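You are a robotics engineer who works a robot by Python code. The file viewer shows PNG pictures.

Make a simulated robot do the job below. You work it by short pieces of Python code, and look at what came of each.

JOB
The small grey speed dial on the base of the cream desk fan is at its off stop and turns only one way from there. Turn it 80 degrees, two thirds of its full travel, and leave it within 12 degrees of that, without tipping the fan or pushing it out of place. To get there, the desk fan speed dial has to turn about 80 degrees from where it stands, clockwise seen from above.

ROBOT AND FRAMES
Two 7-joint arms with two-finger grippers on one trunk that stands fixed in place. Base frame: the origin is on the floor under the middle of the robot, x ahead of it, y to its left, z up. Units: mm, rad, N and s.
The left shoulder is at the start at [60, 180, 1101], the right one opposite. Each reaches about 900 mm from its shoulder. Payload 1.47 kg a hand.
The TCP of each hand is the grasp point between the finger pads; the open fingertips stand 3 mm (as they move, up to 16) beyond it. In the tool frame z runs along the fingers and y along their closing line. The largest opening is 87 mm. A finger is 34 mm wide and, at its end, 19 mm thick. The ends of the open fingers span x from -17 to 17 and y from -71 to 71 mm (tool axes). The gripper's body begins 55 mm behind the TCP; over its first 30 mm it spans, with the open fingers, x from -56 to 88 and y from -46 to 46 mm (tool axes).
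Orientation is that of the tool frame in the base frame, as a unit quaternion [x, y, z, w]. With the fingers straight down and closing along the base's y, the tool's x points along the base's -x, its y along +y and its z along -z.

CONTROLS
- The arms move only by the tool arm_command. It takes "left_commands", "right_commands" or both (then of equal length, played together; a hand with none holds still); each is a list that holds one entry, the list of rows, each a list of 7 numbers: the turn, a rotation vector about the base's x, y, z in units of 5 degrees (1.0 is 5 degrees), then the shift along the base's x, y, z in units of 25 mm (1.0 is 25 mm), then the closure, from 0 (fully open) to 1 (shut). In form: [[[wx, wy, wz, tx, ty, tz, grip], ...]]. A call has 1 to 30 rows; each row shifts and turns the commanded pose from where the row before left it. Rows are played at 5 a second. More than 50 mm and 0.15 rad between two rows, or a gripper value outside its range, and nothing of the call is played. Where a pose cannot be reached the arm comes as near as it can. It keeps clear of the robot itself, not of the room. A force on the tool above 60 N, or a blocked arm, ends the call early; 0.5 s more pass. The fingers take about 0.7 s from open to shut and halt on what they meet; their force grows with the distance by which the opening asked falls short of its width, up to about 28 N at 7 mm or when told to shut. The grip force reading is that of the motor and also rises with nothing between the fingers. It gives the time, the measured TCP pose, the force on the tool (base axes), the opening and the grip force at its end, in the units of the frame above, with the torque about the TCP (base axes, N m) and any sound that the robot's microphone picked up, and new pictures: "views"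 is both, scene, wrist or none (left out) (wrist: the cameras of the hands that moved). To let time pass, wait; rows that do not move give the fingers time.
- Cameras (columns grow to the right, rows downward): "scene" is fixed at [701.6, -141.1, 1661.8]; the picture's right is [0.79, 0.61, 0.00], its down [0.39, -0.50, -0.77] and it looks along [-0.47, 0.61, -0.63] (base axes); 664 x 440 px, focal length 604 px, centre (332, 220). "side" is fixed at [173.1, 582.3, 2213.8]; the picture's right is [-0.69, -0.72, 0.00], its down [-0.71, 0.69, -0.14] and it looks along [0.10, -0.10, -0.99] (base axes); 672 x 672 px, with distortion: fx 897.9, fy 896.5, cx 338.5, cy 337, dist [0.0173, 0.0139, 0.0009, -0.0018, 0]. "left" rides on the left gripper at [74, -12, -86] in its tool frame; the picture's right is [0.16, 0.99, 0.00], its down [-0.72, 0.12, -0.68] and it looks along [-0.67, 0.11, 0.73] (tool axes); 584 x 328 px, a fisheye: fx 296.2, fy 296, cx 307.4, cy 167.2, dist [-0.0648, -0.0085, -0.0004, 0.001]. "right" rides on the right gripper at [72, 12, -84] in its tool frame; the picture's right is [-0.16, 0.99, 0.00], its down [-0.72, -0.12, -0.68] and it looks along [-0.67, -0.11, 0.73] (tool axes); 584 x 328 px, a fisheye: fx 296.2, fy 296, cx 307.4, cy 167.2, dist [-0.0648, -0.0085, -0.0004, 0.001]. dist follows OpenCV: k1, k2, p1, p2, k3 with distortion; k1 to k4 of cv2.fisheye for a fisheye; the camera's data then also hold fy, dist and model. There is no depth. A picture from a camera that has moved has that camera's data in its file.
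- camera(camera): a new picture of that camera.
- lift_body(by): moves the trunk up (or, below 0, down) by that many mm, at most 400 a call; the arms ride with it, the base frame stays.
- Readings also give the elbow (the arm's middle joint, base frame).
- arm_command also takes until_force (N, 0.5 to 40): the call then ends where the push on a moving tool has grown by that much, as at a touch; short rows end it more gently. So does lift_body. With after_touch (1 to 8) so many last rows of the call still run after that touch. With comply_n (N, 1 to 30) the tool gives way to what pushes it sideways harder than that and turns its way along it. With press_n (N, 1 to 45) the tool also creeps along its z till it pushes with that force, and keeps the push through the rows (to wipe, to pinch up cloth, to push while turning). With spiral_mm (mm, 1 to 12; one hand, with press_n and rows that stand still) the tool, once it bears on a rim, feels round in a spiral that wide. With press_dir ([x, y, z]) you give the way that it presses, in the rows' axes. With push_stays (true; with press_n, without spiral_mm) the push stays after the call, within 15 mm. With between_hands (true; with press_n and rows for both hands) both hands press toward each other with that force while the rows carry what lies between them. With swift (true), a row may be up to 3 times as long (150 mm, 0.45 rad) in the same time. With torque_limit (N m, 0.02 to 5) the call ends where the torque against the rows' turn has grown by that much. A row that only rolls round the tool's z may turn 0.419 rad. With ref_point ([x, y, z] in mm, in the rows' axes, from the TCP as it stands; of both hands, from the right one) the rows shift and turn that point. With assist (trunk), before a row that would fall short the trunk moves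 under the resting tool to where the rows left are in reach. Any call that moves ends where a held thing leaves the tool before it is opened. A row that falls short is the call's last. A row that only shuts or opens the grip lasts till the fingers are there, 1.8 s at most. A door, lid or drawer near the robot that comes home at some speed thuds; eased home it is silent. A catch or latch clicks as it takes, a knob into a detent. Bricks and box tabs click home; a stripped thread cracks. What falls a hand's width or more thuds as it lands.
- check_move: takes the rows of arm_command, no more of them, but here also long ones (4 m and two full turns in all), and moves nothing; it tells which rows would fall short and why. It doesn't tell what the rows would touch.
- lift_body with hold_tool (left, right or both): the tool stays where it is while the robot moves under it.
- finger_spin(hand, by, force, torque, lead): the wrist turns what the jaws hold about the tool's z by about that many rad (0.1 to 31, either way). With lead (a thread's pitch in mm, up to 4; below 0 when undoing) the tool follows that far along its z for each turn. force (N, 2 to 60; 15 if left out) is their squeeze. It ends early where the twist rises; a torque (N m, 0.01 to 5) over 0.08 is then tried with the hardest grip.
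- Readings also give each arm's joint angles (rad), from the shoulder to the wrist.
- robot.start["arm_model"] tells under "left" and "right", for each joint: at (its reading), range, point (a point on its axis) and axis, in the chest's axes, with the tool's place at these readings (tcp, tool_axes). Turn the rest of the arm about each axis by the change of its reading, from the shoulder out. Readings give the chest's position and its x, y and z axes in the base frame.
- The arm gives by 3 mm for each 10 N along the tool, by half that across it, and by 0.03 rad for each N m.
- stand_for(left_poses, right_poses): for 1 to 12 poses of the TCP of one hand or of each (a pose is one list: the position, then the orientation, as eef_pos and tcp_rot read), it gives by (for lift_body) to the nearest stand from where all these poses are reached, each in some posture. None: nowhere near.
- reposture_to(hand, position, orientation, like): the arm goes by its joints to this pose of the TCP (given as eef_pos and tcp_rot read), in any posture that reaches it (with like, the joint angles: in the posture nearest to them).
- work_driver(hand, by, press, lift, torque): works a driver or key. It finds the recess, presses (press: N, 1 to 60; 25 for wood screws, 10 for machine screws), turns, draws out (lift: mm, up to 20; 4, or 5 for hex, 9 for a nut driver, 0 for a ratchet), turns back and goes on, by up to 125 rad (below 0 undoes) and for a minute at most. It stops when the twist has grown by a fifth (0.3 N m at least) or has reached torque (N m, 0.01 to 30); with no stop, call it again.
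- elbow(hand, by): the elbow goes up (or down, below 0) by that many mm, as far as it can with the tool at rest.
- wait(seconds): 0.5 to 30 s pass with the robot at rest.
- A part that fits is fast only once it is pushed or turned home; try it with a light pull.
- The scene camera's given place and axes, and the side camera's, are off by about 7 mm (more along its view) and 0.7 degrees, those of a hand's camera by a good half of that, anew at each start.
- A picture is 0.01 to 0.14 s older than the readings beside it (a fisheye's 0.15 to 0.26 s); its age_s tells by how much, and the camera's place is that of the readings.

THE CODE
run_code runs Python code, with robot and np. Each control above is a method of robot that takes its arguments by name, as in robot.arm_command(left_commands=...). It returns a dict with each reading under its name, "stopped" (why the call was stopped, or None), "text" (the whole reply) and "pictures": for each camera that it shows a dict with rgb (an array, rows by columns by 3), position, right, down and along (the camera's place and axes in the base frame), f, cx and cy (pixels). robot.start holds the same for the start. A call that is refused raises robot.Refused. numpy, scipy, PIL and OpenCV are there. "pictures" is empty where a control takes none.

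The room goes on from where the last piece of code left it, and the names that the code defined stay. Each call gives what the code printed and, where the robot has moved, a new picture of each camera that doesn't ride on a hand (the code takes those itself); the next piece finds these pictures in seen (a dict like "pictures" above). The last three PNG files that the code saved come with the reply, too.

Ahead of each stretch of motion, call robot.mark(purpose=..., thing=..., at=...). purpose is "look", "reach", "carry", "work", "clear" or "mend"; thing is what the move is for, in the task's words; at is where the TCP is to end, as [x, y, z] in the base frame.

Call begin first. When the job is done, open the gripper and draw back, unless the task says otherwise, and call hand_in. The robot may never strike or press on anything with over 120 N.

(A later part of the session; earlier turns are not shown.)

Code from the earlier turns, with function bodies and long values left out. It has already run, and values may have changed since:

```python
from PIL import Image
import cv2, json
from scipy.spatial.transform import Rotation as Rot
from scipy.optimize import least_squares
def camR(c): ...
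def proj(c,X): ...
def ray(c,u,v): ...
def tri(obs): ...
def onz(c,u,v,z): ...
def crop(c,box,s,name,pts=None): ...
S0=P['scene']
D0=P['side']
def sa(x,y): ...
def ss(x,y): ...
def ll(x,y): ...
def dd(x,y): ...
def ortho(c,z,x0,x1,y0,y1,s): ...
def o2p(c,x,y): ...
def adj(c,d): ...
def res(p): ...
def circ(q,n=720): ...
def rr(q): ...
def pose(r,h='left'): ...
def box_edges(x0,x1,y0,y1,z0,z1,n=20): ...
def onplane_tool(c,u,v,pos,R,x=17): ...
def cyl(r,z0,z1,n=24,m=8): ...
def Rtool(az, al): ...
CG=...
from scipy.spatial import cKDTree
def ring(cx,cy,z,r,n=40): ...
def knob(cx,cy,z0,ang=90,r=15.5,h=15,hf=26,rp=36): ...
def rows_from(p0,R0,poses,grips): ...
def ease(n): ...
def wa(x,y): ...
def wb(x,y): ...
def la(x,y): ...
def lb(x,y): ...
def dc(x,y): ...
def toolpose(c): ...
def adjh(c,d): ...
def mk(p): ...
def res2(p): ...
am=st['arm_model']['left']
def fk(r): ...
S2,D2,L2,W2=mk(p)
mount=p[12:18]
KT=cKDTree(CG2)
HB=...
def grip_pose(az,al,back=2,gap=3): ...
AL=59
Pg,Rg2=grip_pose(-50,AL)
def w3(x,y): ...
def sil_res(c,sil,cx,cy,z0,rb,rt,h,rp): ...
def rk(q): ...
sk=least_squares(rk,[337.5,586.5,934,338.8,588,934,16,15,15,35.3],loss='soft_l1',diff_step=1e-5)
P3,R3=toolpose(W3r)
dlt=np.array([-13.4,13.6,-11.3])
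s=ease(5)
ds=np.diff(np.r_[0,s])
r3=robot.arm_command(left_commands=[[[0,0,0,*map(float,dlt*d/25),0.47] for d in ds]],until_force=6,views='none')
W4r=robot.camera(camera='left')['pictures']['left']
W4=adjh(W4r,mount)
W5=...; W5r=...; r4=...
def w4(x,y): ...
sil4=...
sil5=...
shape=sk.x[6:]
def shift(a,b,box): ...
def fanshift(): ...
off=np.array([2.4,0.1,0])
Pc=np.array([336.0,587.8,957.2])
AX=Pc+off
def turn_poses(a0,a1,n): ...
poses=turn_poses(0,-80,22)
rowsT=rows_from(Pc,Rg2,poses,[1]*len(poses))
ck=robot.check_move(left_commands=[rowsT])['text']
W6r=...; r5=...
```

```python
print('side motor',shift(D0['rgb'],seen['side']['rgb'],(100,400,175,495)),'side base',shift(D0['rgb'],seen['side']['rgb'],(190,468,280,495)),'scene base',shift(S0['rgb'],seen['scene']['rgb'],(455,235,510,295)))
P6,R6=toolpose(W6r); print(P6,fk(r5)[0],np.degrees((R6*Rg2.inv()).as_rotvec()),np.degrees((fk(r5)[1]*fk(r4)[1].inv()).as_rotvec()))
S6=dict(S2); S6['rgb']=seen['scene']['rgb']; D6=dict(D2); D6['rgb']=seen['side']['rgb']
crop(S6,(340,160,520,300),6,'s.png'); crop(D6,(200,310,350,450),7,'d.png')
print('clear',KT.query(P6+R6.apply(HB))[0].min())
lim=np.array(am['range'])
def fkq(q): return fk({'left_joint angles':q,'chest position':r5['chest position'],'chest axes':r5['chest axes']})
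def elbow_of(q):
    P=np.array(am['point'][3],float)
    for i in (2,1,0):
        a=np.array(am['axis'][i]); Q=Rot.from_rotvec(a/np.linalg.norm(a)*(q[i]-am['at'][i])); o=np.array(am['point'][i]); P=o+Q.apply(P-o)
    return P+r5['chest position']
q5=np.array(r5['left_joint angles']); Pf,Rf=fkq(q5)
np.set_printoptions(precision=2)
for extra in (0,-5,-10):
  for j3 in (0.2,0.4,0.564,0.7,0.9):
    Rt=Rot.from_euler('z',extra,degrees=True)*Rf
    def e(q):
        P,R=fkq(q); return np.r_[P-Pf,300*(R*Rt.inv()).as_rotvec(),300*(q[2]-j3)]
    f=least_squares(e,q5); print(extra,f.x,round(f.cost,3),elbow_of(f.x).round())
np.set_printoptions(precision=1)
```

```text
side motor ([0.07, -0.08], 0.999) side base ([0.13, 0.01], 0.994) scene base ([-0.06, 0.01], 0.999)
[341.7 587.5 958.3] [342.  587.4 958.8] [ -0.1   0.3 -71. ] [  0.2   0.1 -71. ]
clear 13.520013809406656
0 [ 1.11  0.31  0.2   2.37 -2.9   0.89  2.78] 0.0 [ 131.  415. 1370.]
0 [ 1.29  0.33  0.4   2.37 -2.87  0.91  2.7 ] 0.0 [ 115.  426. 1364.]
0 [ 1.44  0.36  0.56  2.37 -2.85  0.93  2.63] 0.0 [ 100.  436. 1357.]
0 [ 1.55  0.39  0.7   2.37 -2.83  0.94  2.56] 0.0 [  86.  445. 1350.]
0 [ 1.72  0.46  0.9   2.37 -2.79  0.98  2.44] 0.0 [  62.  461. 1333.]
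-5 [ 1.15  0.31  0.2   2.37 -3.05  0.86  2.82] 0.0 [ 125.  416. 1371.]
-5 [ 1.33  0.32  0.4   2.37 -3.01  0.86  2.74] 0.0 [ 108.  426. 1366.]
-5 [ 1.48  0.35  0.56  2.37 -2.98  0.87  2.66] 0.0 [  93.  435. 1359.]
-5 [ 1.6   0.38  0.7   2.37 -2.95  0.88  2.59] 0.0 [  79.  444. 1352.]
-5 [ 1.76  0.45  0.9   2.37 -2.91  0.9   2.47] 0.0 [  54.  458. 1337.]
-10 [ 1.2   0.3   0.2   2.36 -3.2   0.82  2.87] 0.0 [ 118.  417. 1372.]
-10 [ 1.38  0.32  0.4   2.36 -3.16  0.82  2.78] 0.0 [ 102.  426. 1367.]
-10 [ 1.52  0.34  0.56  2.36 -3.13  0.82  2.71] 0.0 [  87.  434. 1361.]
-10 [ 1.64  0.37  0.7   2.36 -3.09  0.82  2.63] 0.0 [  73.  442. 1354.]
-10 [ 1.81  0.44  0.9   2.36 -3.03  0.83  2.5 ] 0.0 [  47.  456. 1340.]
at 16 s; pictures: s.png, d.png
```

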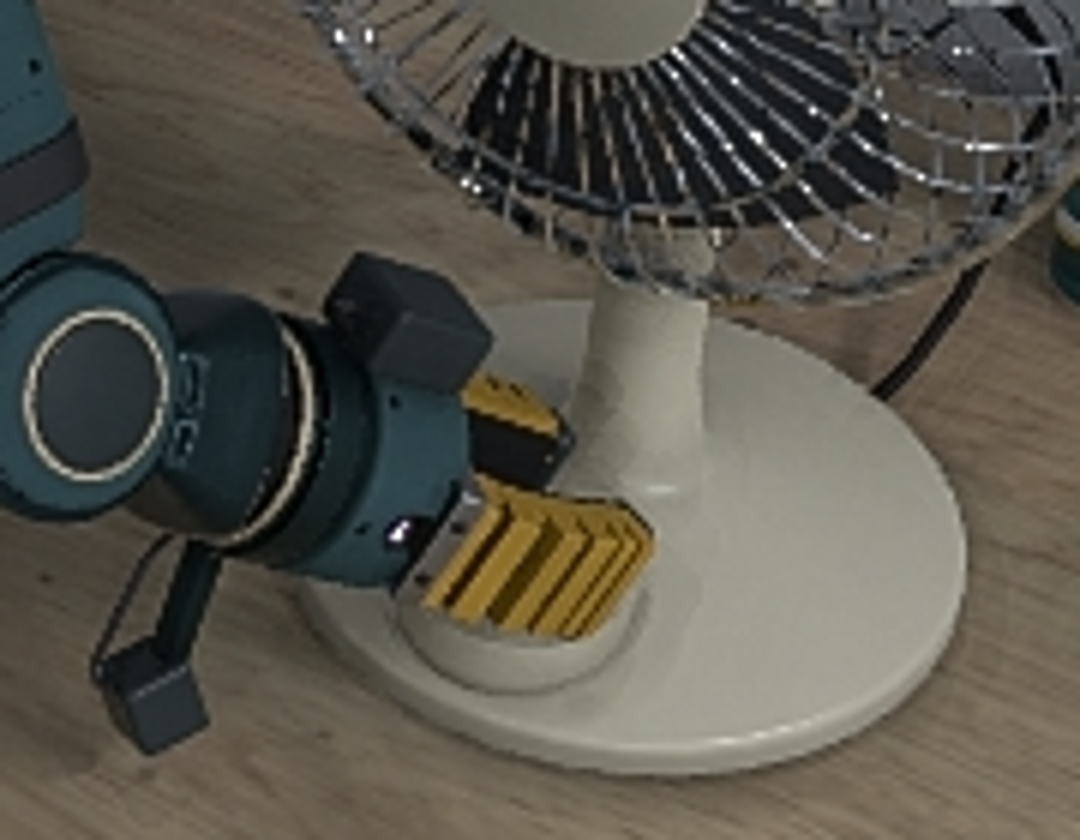

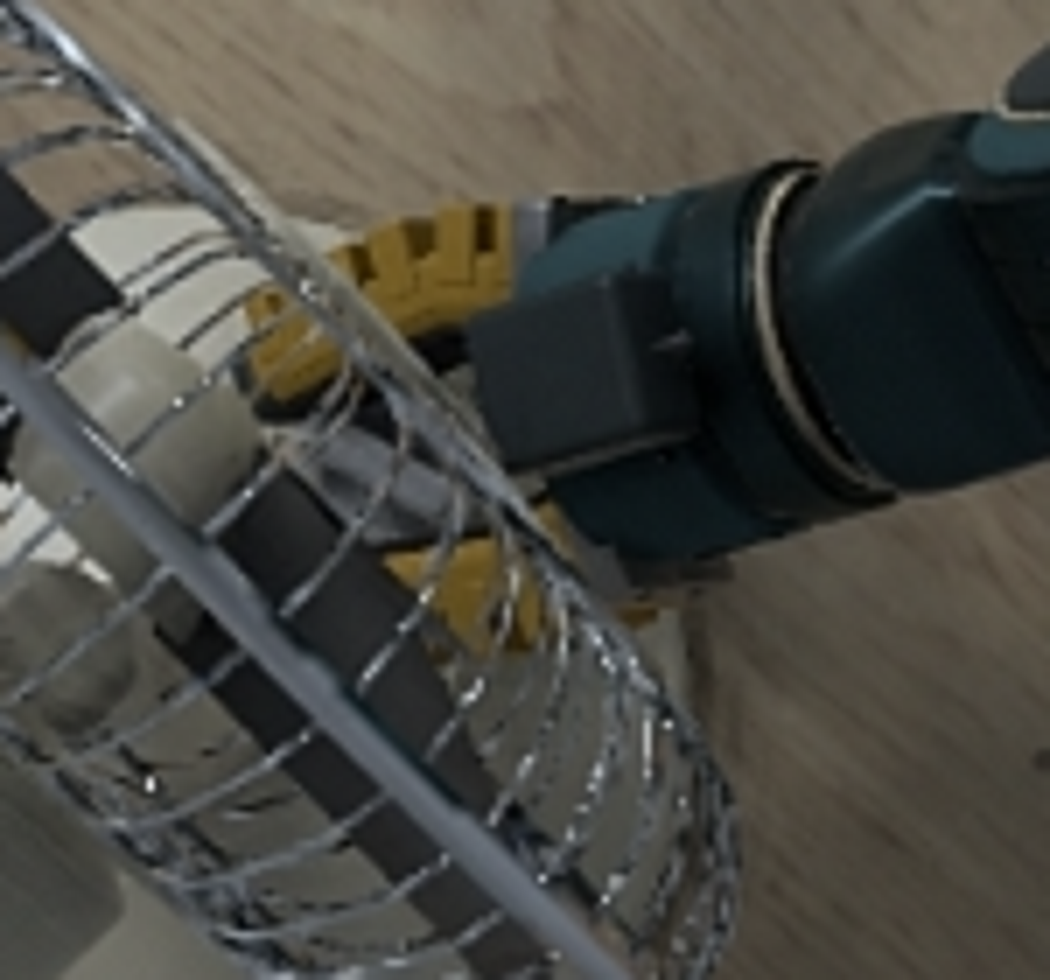

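```python
np.set_printoptions(precision=2)
qq=q5.copy()
for extra in (0,-1.5,-3,-4.5,-6,-7.5,-9,-10.5):
    Rt=Rot.from_euler('z',extra,degrees=True)*Rf
    def e(q):
        P,R=fkq(q); return np.r_[P-Pf,300*(R*Rt.inv()).as_rotvec(),300*(q[4]+2.848)]
    f=least_squares(e,qq); qq=f.x; print(extra,f.x,round(f.cost,3),elbow_of(f.x).round())
np.set_printoptions(precision=1)
print('wall foot',onz(D2,480,671,0),onz(D2,671,492,0),'back wall',onz(D2,100,600,896),onz(D2,0,492,896))
print(robot.check_move(left_commands=[[[0,0,-0.1,0,0,0,1]]*18])['text'])
```

```text
0 [ 1.44  0.36  0.56  2.37 -2.85  0.93  2.63] 0.0 [ 100.  436. 1357.]
-1.5 [ 1.64  0.41  0.78  2.37 -2.85  0.94  2.52] 0.0 [  74.  451. 1345.]
-3 [ 1.78  0.47  0.95  2.37 -2.85  0.94  2.42] 0.0 [  50.  463. 1331.]
-4.5 [ 1.88  0.54  1.06  2.37 -2.85  0.94  2.33] 0.0 [  28.  473. 1316.]
-6 [ 1.96  0.6   1.15  2.37 -2.85  0.94  2.24] 0.0 [   9.  481. 1301.]
-7.5 [ 2.01  0.65  1.22  2.37 -2.85  0.93  2.16] 0.0 [  -8.  487. 1287.]
-9 [ 2.05  0.7   1.27  2.37 -2.85  0.91  2.09] 0.0 [ -22.  491. 1274.]
-10.5 [ 2.09  0.75  1.31  2.36 -2.85  0.89  2.02] 0.0 [ -35.  493. 1263.]
wall foot [-414.7  685.8    0. ] [-440.6   55.6    0. ] back wall [265.1 965.3 896. ] [478.3 968.3 896. ]
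every row is in reach
at 18 s; pictures: scene, side
```

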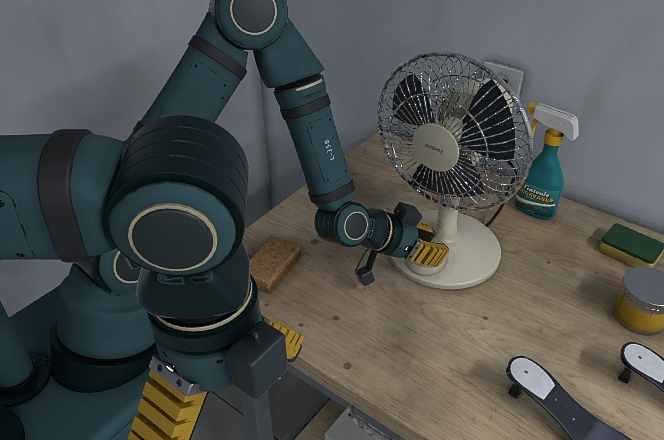

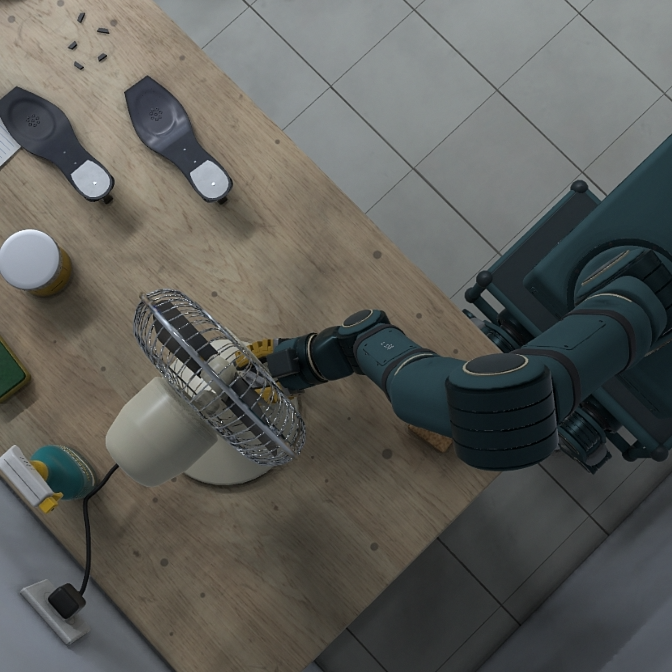

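```python
n=20; t=np.linspace(0,1,n+1); prof_=np.interp(t,[0,.15,.7,.9,1],[0.25,0.45,1.25,1.2,0.6])[1:]; dth=-9.3*prof_/prof_.sum()
robot.mark(purpose='work',thing='the speed dial of the desk fan',at=[342.2,587.2,958.4])
r6=robot.arm_command(left_commands=[[[0,0,float(d/5),0,0,0,1] for d in dth]],ref_point=[-1.65,-2.7,0],torque_limit=0.6,until_force=14,views='none')
print(r6['stopped']); print(r6['text'])
W7r=robot.camera(camera='left')['pictures']['left']; W7=adjh(W7r,mount)
crop(W7,(190,60,430,220),5,'b.png')
print('turned',np.degrees((toolpose(W7r)[1]*toolpose(W5r)[1].inv()).as_rotvec()),toolpose(W7r)[0])
```

```text
None
t: 23.3
left_eef_pos: [342.4, 587.0, 959.0]
left_tcp_rot: [-0.365, 0.791, 0.208, 0.445]
left_force: [0.3, -0.5, 3.5]
left_torque: [-0.04, 0.06, 0.0]
left_width: 24.3
left_grasp_force: 29.2
left_joint angles: [2.044, 0.681, 1.25, 2.367, -2.855, 0.901, 2.114]
left_elbow: [-15.1, 489.1, 1282.2]
right_eef_pos: [463.3, 18.6, 1268.0]
right_tcp_rot: [0.001, 1.0, 0.0, 0.0]
right_force: [0.3, 0.2, -0.1]
right_torque: [-0.03, 0.02, -0.03]
right_width: 86.7
right_grasp_force: 0.1
right_joint angles: [-0.59, 0.398, 0.089, 1.44, -0.305, 1.532, 0.723]
right_elbow: [204.1, -195.0, 1436.1]
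left joints allow a turn about the tool's z of: [5.061, -2.269]
trunk travel left (down, up): [-100.0, 130.0]
chest position: [29.0, 0.4, 1100.5]
chest axes: [[1.0, 0.0, 0.0002], [0.0, 1.0, 0.0], [-0.0002, 0.0, 1.0]]
turned [ -0.1   0.1 -80.1] [342.6 588.  957.9]
at 24 s; pictures: scene, side, b.png
```

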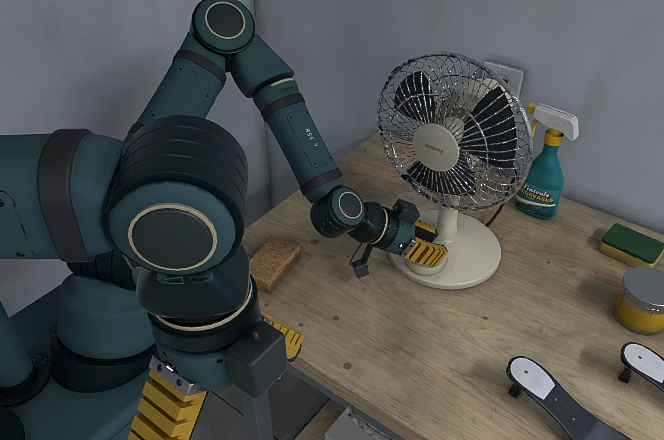

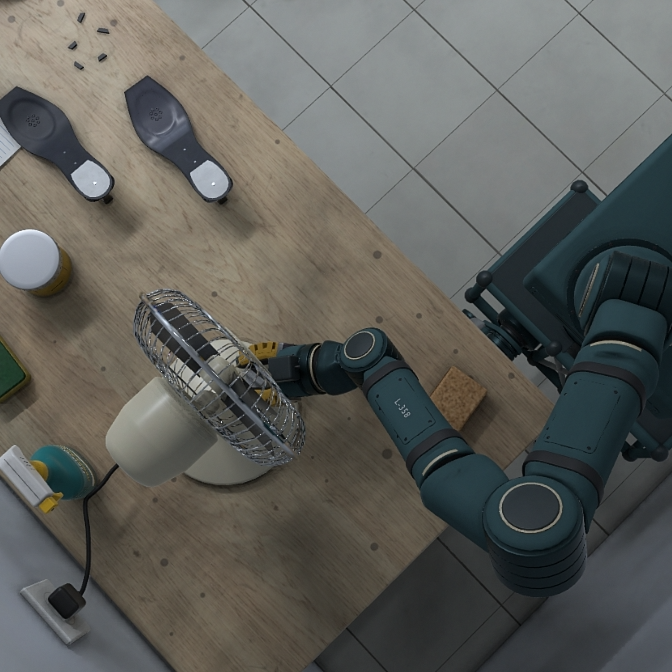

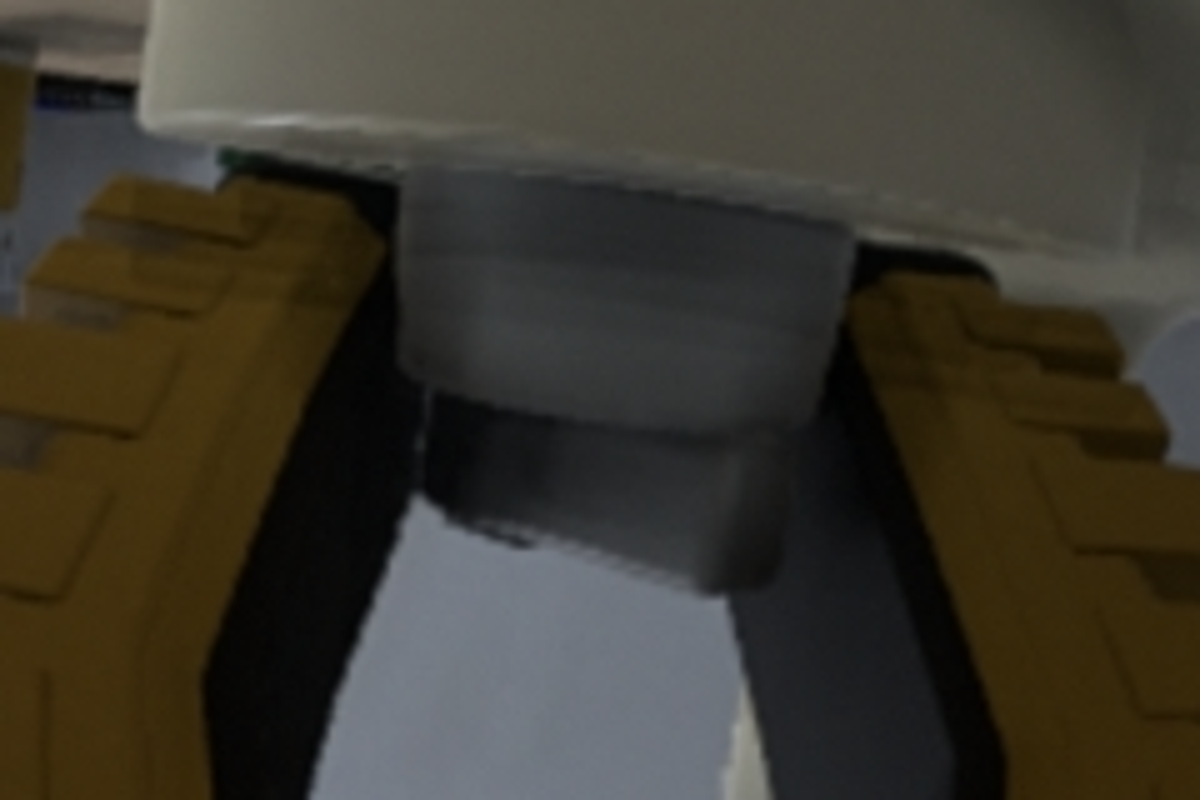

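```python
P7=np.array([342.5,587.4,958.5]); R7=Rtool(-130.2,AL); ax7=R7.apply([0,0,1])
Pe=np.array([300,490,1045.]); n=16; s=ease(n)
c1=P7-45*ax7; c2=Pe+[3,25,-35]
out=[]
for u in s:
    q=(1-u)**3*P7+3*u*(1-u)**2*c1+3*u*u*(1-u)*c2+u**3*Pe
    v=np.clip((u-.35)/.65,0,1); v=3*v*v-2*v**3
    out.append((q,Rtool(-130.2+16*u,AL-17*v)))
gr=list(0.4*(1-np.clip((s-.4)/.5,0,1)))
rowsO=[[0,0,0,0,0,0,.6],[0,0,0,0,0,0,.4],[0,0,0,0,0,0,.4]]+rows_from(P7,R7,out,gr)
KT2=cKDTree(CG+[0.5,-1,-4])
print('cage',[round(KT2.query(q+Q.apply(np.vstack([HB,box_edges(-17,17,-60,60,-55,15,8)])))[0].min()) for q,Q in out])
print('dial in tool',[np.round(Q.inv().apply(np.array([340.1,584.8,955])-q)).tolist() for q,Q in out[:7]])
qq=np.array(r6['left_joint angles']); np.set_printoptions(precision=2)
for q,Q in out[1::2]:
    def e(x):
        P,R=fkq(x); return np.r_[P-q,300*(R*Q.inv()).as_rotvec(),300*(x[2]-1.25)]
    qq=least_squares(e,qq).x; print(qq)
np.set_printoptions(precision=1)
print(robot.check_move(left_commands=[rowsO])['text'])
print('dial px',proj(S2,[340,586,955]),'hand px max col',proj(S2,out[-1][0]+out[-1][1].apply(box_edges(-17,17,-71,71,-55,3,4))).max(0))
```

```text
cage [10, 11, 14, 17, 23, 30, 37, 43, 46, 47, 48, 50, 52, 54, 55, 56]
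dial in tool [[5.0, 0.0, 3.0], [5.0, 0.0, 9.0], [5.0, 1.0, 16.0], [5.0, 1.0, 25.0], [6.0, 1.0, 35.0], [6.0, 2.0, 46.0], [6.0, 2.0, 57.0]]
[ 2.05  0.64  1.25  2.39 -2.85  0.92  2.16]
[ 2.05  0.57  1.25  2.44 -2.83  0.95  2.24]
[ 2.05  0.47  1.25  2.5  -2.79  0.98  2.34]
[ 2.04  0.29  1.25  2.55 -2.71  0.92  2.47]
[ 2.06  0.02  1.25  2.56 -2.62  0.68  2.64]
[ 2.14 -0.3   1.25  2.54 -2.79  0.37  3.03]
[ 2.28 -0.65  1.24  2.53 -3.82  0.3   4.22]
[ 2.24 -0.66  1.23  2.52 -3.83  0.25  4.27]
every row is in reach
dial px [[427.2 245.8]] hand px max col [413.  260.5]
at 26 s; pictures: scene, side
```

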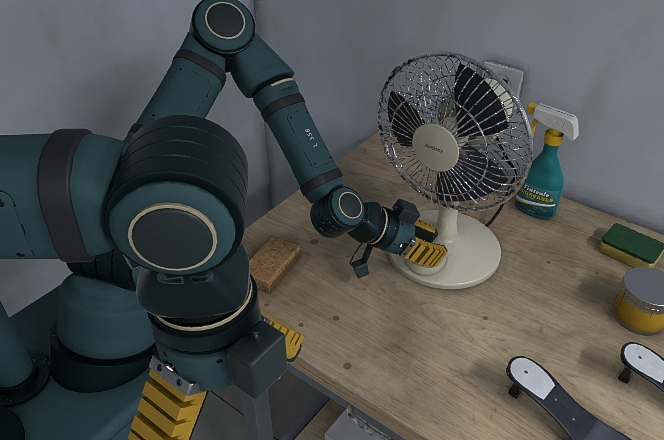

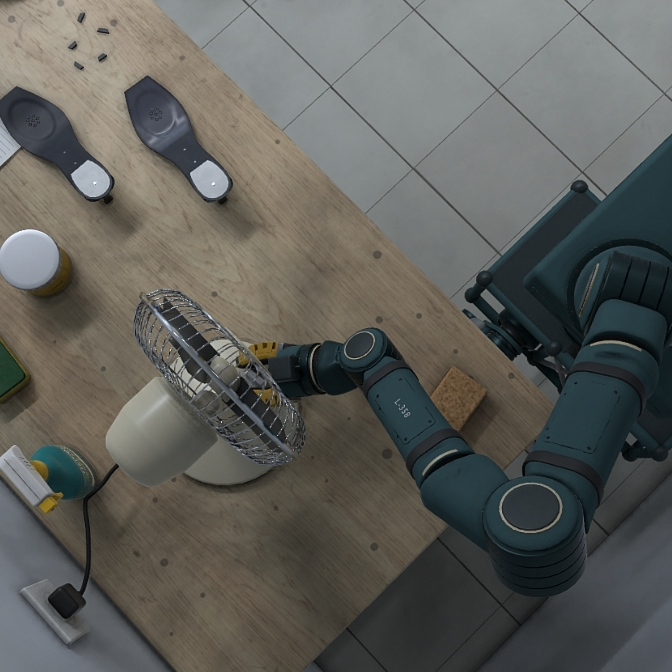

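```python
def way(Pe,daz,dal,n=14):
    s=ease(n); c1=P7-42*ax7; c2=Pe+[-5,28,-18]; out=[]
    for u in s:
        q=(1-u)**3*P7+3*u*(1-u)**2*c1+3*u*u*(1-u)*c2+u**3*Pe
        v=np.clip((u-.35)/.65,0,1); v=3*v*v-2*v**3
        w_=np.clip((u-.1)/.9,0,1)
        out.append((q,Rtool(-130.2+daz*w_**1.3,AL-dal*v)))
    return s,out
np.set_printoptions(precision=2)
for Pe,daz,dal in (([315,500,1015],32,5),([305,505,1010],40,4),([310,495,1015],45,5)):
    s,out=way(np.array(Pe,float),daz,dal); qq=np.array(r6['left_joint angles']); print(Pe,daz,dal)
    for q,Q in out[1::2]:
        def e(x):
            P,R=fkq(x); return np.r_[P-q,300*(R*Q.inv()).as_rotvec(),300*(x[2]-1.25)]
        qq=least_squares(e,qq).x; print('  ',qq)
    print('  cage',[round(KT2.query(q+Q.apply(HB))[0].min()) for q,Q in out],'dial',[np.round(Q.inv().apply(np.array([340.1,584.8,955])-q)).tolist() for q,Q in out[:6]])
    print('  px',proj(S2,out[-1][0]+out[-1][1].apply(box_edges(-17,17,-71,71,-55,3,4))).max(0))
np.set_printoptions(precision=1)
```

```text
[315, 500, 1015] 32 5
   [ 2.06  0.64  1.25  2.4  -2.87  0.9   2.17]
   [ 2.06  0.57  1.25  2.45 -2.84  0.94  2.24]
   [ 2.02  0.49  1.25  2.5  -2.73  1.04  2.33]
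   [ 1.94  0.39  1.25  2.54 -2.55  1.1   2.4 ]
   [ 1.85  0.32  1.25  2.54 -2.33  1.14  2.44]
   [ 1.76  0.3   1.25  2.53 -2.15  1.2   2.46]
   [ 1.71  0.31  1.25  2.52 -2.05  1.26  2.47]
  cage [10, 11, 14, 18, 25, 33, 40, 48, 55, 62, 69, 74, 79, 82] dial [[5.0, 0.0, 3.0], [5.0, 0.0, 9.0], [5.0, 1.0, 17.0], [5.0, 1.0, 26.0], [5.0, 2.0, 36.0], [4.0, 1.0, 47.0]]
  px [430.03 270.83]
[305, 505, 1010] 40 4
   [ 2.06  0.64  1.25  2.4  -2.87  0.9   2.17]
   [ 2.05  0.57  1.25  2.45 -2.83  0.96  2.24]
   [ 2.01  0.5   1.25  2.5  -2.71  1.07  2.32]
   [ 1.92  0.43  1.25  2.54 -2.5   1.18  2.39]
   [ 1.82  0.39  1.25  2.53 -2.28  1.27  2.44]
   [ 1.73  0.39  1.25  2.51 -2.09  1.36  2.48]
   [ 1.67  0.41  1.25  2.48 -1.99  1.44  2.5 ]
  cage [10, 11, 14, 19, 25, 33, 40, 48, 55, 62, 68, 74, 78, 80] dial [[5.0, 0.0, 3.0], [5.0, 0.0, 9.0], [4.0, 0.0, 17.0], [4.0, -0.0, 26.0], [3.0, -2.0, 36.0], [3.0, -4.0, 46.0]]
  px [428.47 266.97]
[310, 495, 1015] 45 5
   [ 2.06  0.64  1.25  2.4  -2.87  0.9   2.17]
   [ 2.05  0.57  1.25  2.45 -2.82  0.97  2.24]
   [ 1.98  0.5   1.25  2.51 -2.67  1.1   2.32]
   [ 1.88  0.43  1.25  2.53 -2.43  1.22  2.4 ]
   [ 1.76  0.39  1.25  2.52 -2.17  1.32  2.45]
   [ 1.66  0.4   1.25  2.48 -1.98  1.43  2.49]
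   [ 1.59  0.43  1.25  2.45 -1.88  1.51  2.53]
  cage [10, 11, 15, 19, 27, 36, 45, 53, 62, 70, 77, 82, 85, 87] dial [[5.0, 0.0, 3.0], [5.0, 0.0, 10.0], [5.0, 1.0, 18.0], [4.0, 1.0, 27.0], [4.0, 0.0, 38.0], [3.0, -1.0, 49.0]]
  px [429.59 267.95]
at 26 s; pictures: none, as the robot has not moved
```

```python
Pe=np.array([288,502,1010.]); s,out=way(Pe,46,4)
gr=list(0.4*(1-np.clip((s-.4)/.5,0,1)))
rowsO=[[0,0,0,0,0,0,.4],[0,0,0,0,0,0,.4]]+rows_from(P7,R7,out,gr)
ck=robot.check_move(left_commands=[rowsO])['text']; print(ck,[round(KT2.query(q+Q.apply(HB))[0].min()) for q,Q in out],[np.round(Q.inv().apply(np.array([340.1,584.8,955])-q)).tolist() for q,Q in out[:6]])
if ck.startswith('every'):
    robot.mark(purpose='clear',thing='the speed dial of the desk fan',at=[float(v) for v in Pe])
    r8=robot.arm_command(left_commands=[rowsO],views='none')
    print(r8['stopped']); print(r8['text'])
    W8r=robot.camera(camera='left')['pictures']['left']; W8=adjh(W8r,mount)
    crop(W8,(0,0,584,328),2,'w.png')
    S8=dict(S2); S8['rgb']=robot.camera(camera='scene')['pictures']['scene']['rgb']
    crop(S8,(400,225,456,281),16,'s.png')
```

```text
every row is in reach [10, 11, 15, 19, 26, 35, 44, 52, 60, 67, 73, 77, 80, 82] [[5.0, 0.0, 3.0], [5.0, -0.0, 10.0], [4.0, -1.0, 18.0], [3.0, -2.0, 28.0], [2.0, -5.0, 38.0], [1.0, -10.0, 49.0]]
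None
t: 32.8
left_eef_pos: [287.2, 502.4, 1010.0]
left_tcp_rot: [0.658, -0.596, -0.343, -0.307]
left_force: [0.3, 0.9, -0.5]
left_torque: [-0.02, -0.01, 0.02]
left_width: 87.1
left_grasp_force: 0.0
left_joint angles: [1.742, 0.536, 1.381, 2.492, -1.95, 1.627, 2.508]
left_elbow: [64.9, 468.9, 1325.5]
right_eef_pos: [463.5, 18.6, 1267.9]
right_tcp_rot: [0.001, 1.0, 0.0, 0.0]
right_force: [-0.7, -0.6, 0.2]
right_torque: [-0.01, -0.02, -0.01]
right_width: 86.7
right_grasp_force: 0.1
right_joint angles: [-0.59, 0.398, 0.089, 1.44, -0.305, 1.532, 0.723]
right_elbow: [203.5, -192.6, 1437.9]
left joints allow a turn about the tool's z of: [5.585, -0.698]
trunk travel left (down, up): [-100.0, 130.0]
chest position: [29.1, 0.4, 1100.4]
chest axes: [[1.0, 0.0, -0.0001], [0.0, 1.0, 0.0], [0.0001, 0.0, 1.0]]
at 34 s; pictures: scene, side, w.png, s.png
```

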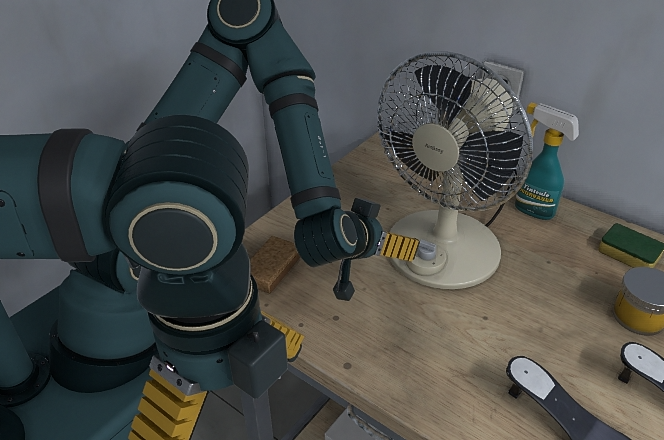

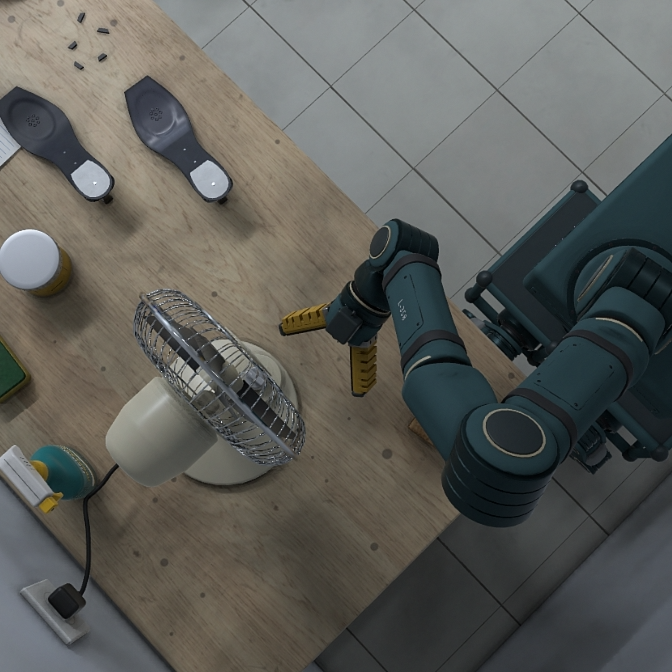

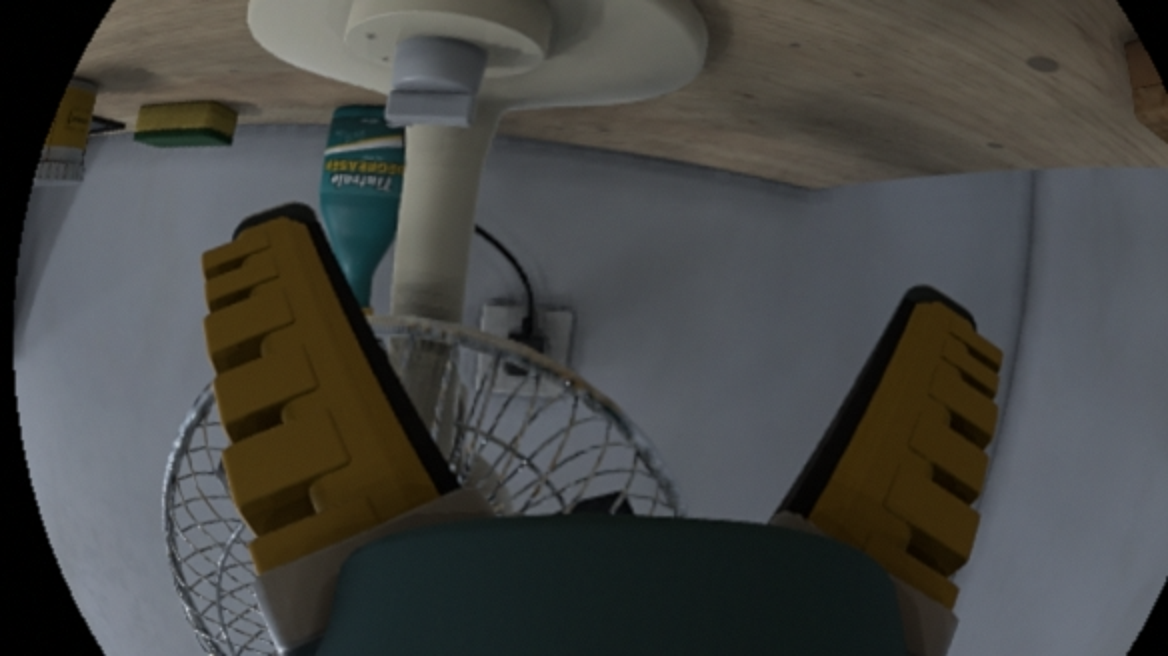

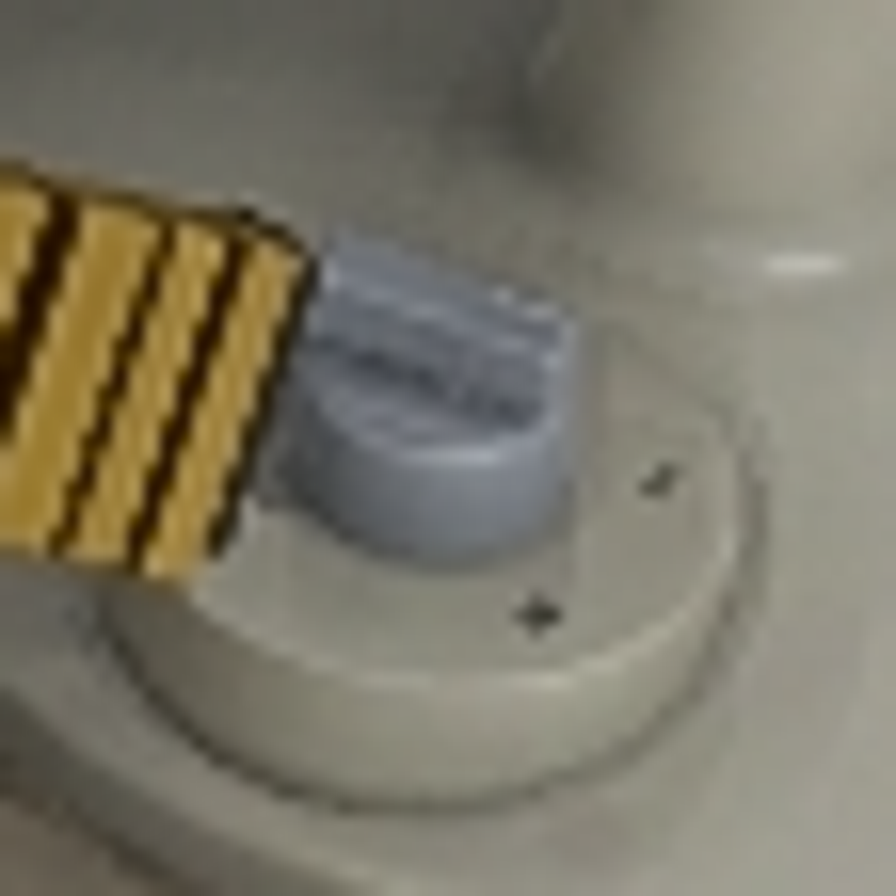

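```python
def rect(c,z=960.2):
    a=ortho(c,z,309,369,558,618,9); return a
S0b=dict(S2); S0b['rgb']=S0['rgb']
A=rect(S0b).copy(); B=rect(S8).copy()
for im,ang in((A,90),(B,10)):
    for o in(-3.3,3.3):
        d=np.array([np.cos(np.radians(ang)),np.sin(np.radians(ang))]); nn=np.array([-d[1],d[0]])
        for tt in np.linspace(-22,22,23):
            X=np.array([339.0,588.4])+o*nn+tt*d; cv2.circle(im,(int((X[0]-309)*9),int((618-X[1])*9)),1,(255,0,0),-1)
Image.fromarray(np.hstack([A,B])).save('a.png')
def sp(x,y): return (400+x/16-.5,225+y/16-.5)
e1=onz(S8,*sp(335,278),960.2); e2=onz(S8,*sp(552,357),960.2); print('fin edge heading now',np.degrees(np.arctan2(*(e2-e1)[[1,0]])))
e1=onz(S8,*sp(408,372),960.2); e2=onz(S8,*sp(541,228),960.2); print('at start',np.degrees(np.arctan2(*(e2-e1)[[1,0]])))
print('side motor',shift(D0['rgb'],seen['side']['rgb'],(100,400,175,495)),'side base',shift(D0['rgb'],seen['side']['rgb'],(190,468,280,495)),'scene base',shift(S0['rgb'],seen['scene']['rgb'],(455,235,510,295)))
crop(W8,(160,0,290,80),8,'w.png',proj(W8,knob(338.6,587.6,933.5,10)[-96:]))
```

```text
fin edge heading now 6.6718861584925
at start 91.12954421827398
side motor ([0.07, -0.08], 0.998) side base ([0.18, 0.01], 0.996) scene base ([-0.06, 0.01], 0.999)
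at 34 s; pictures: a.png, w.png
```

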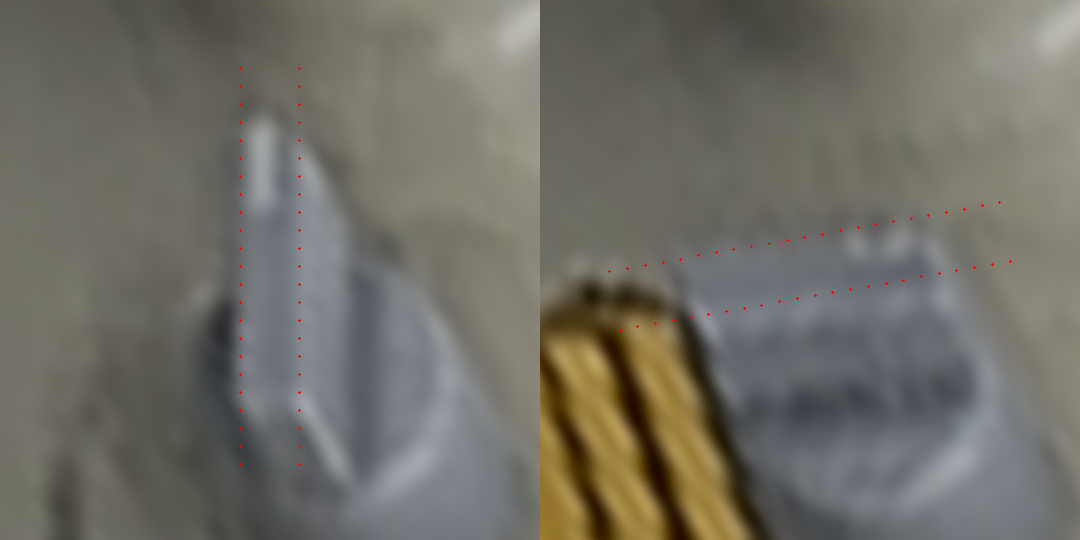

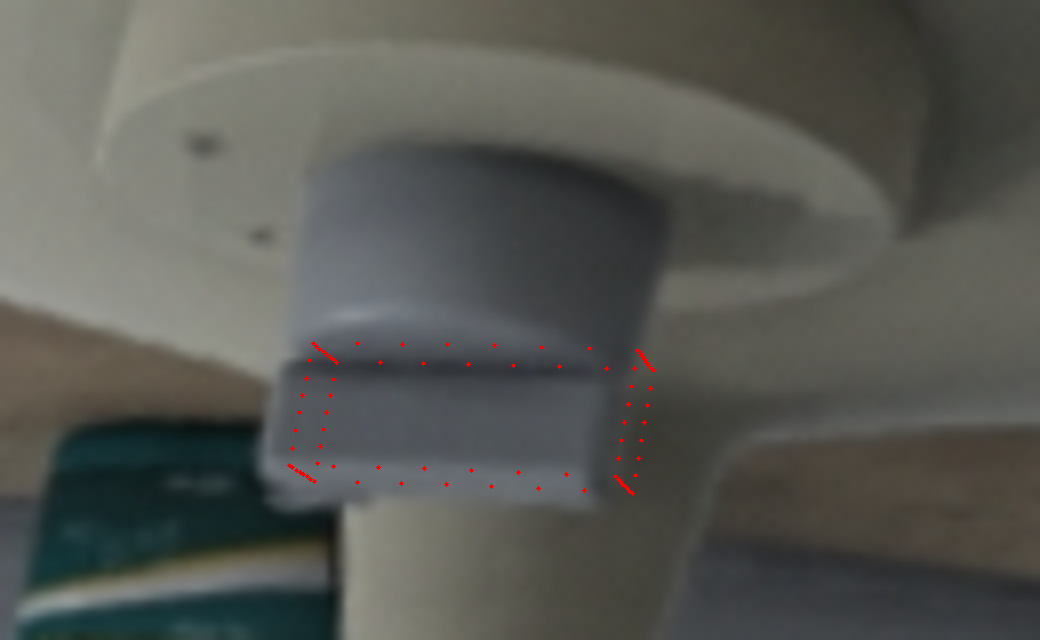

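Request:
hand_in()

```text
Handed in.
```

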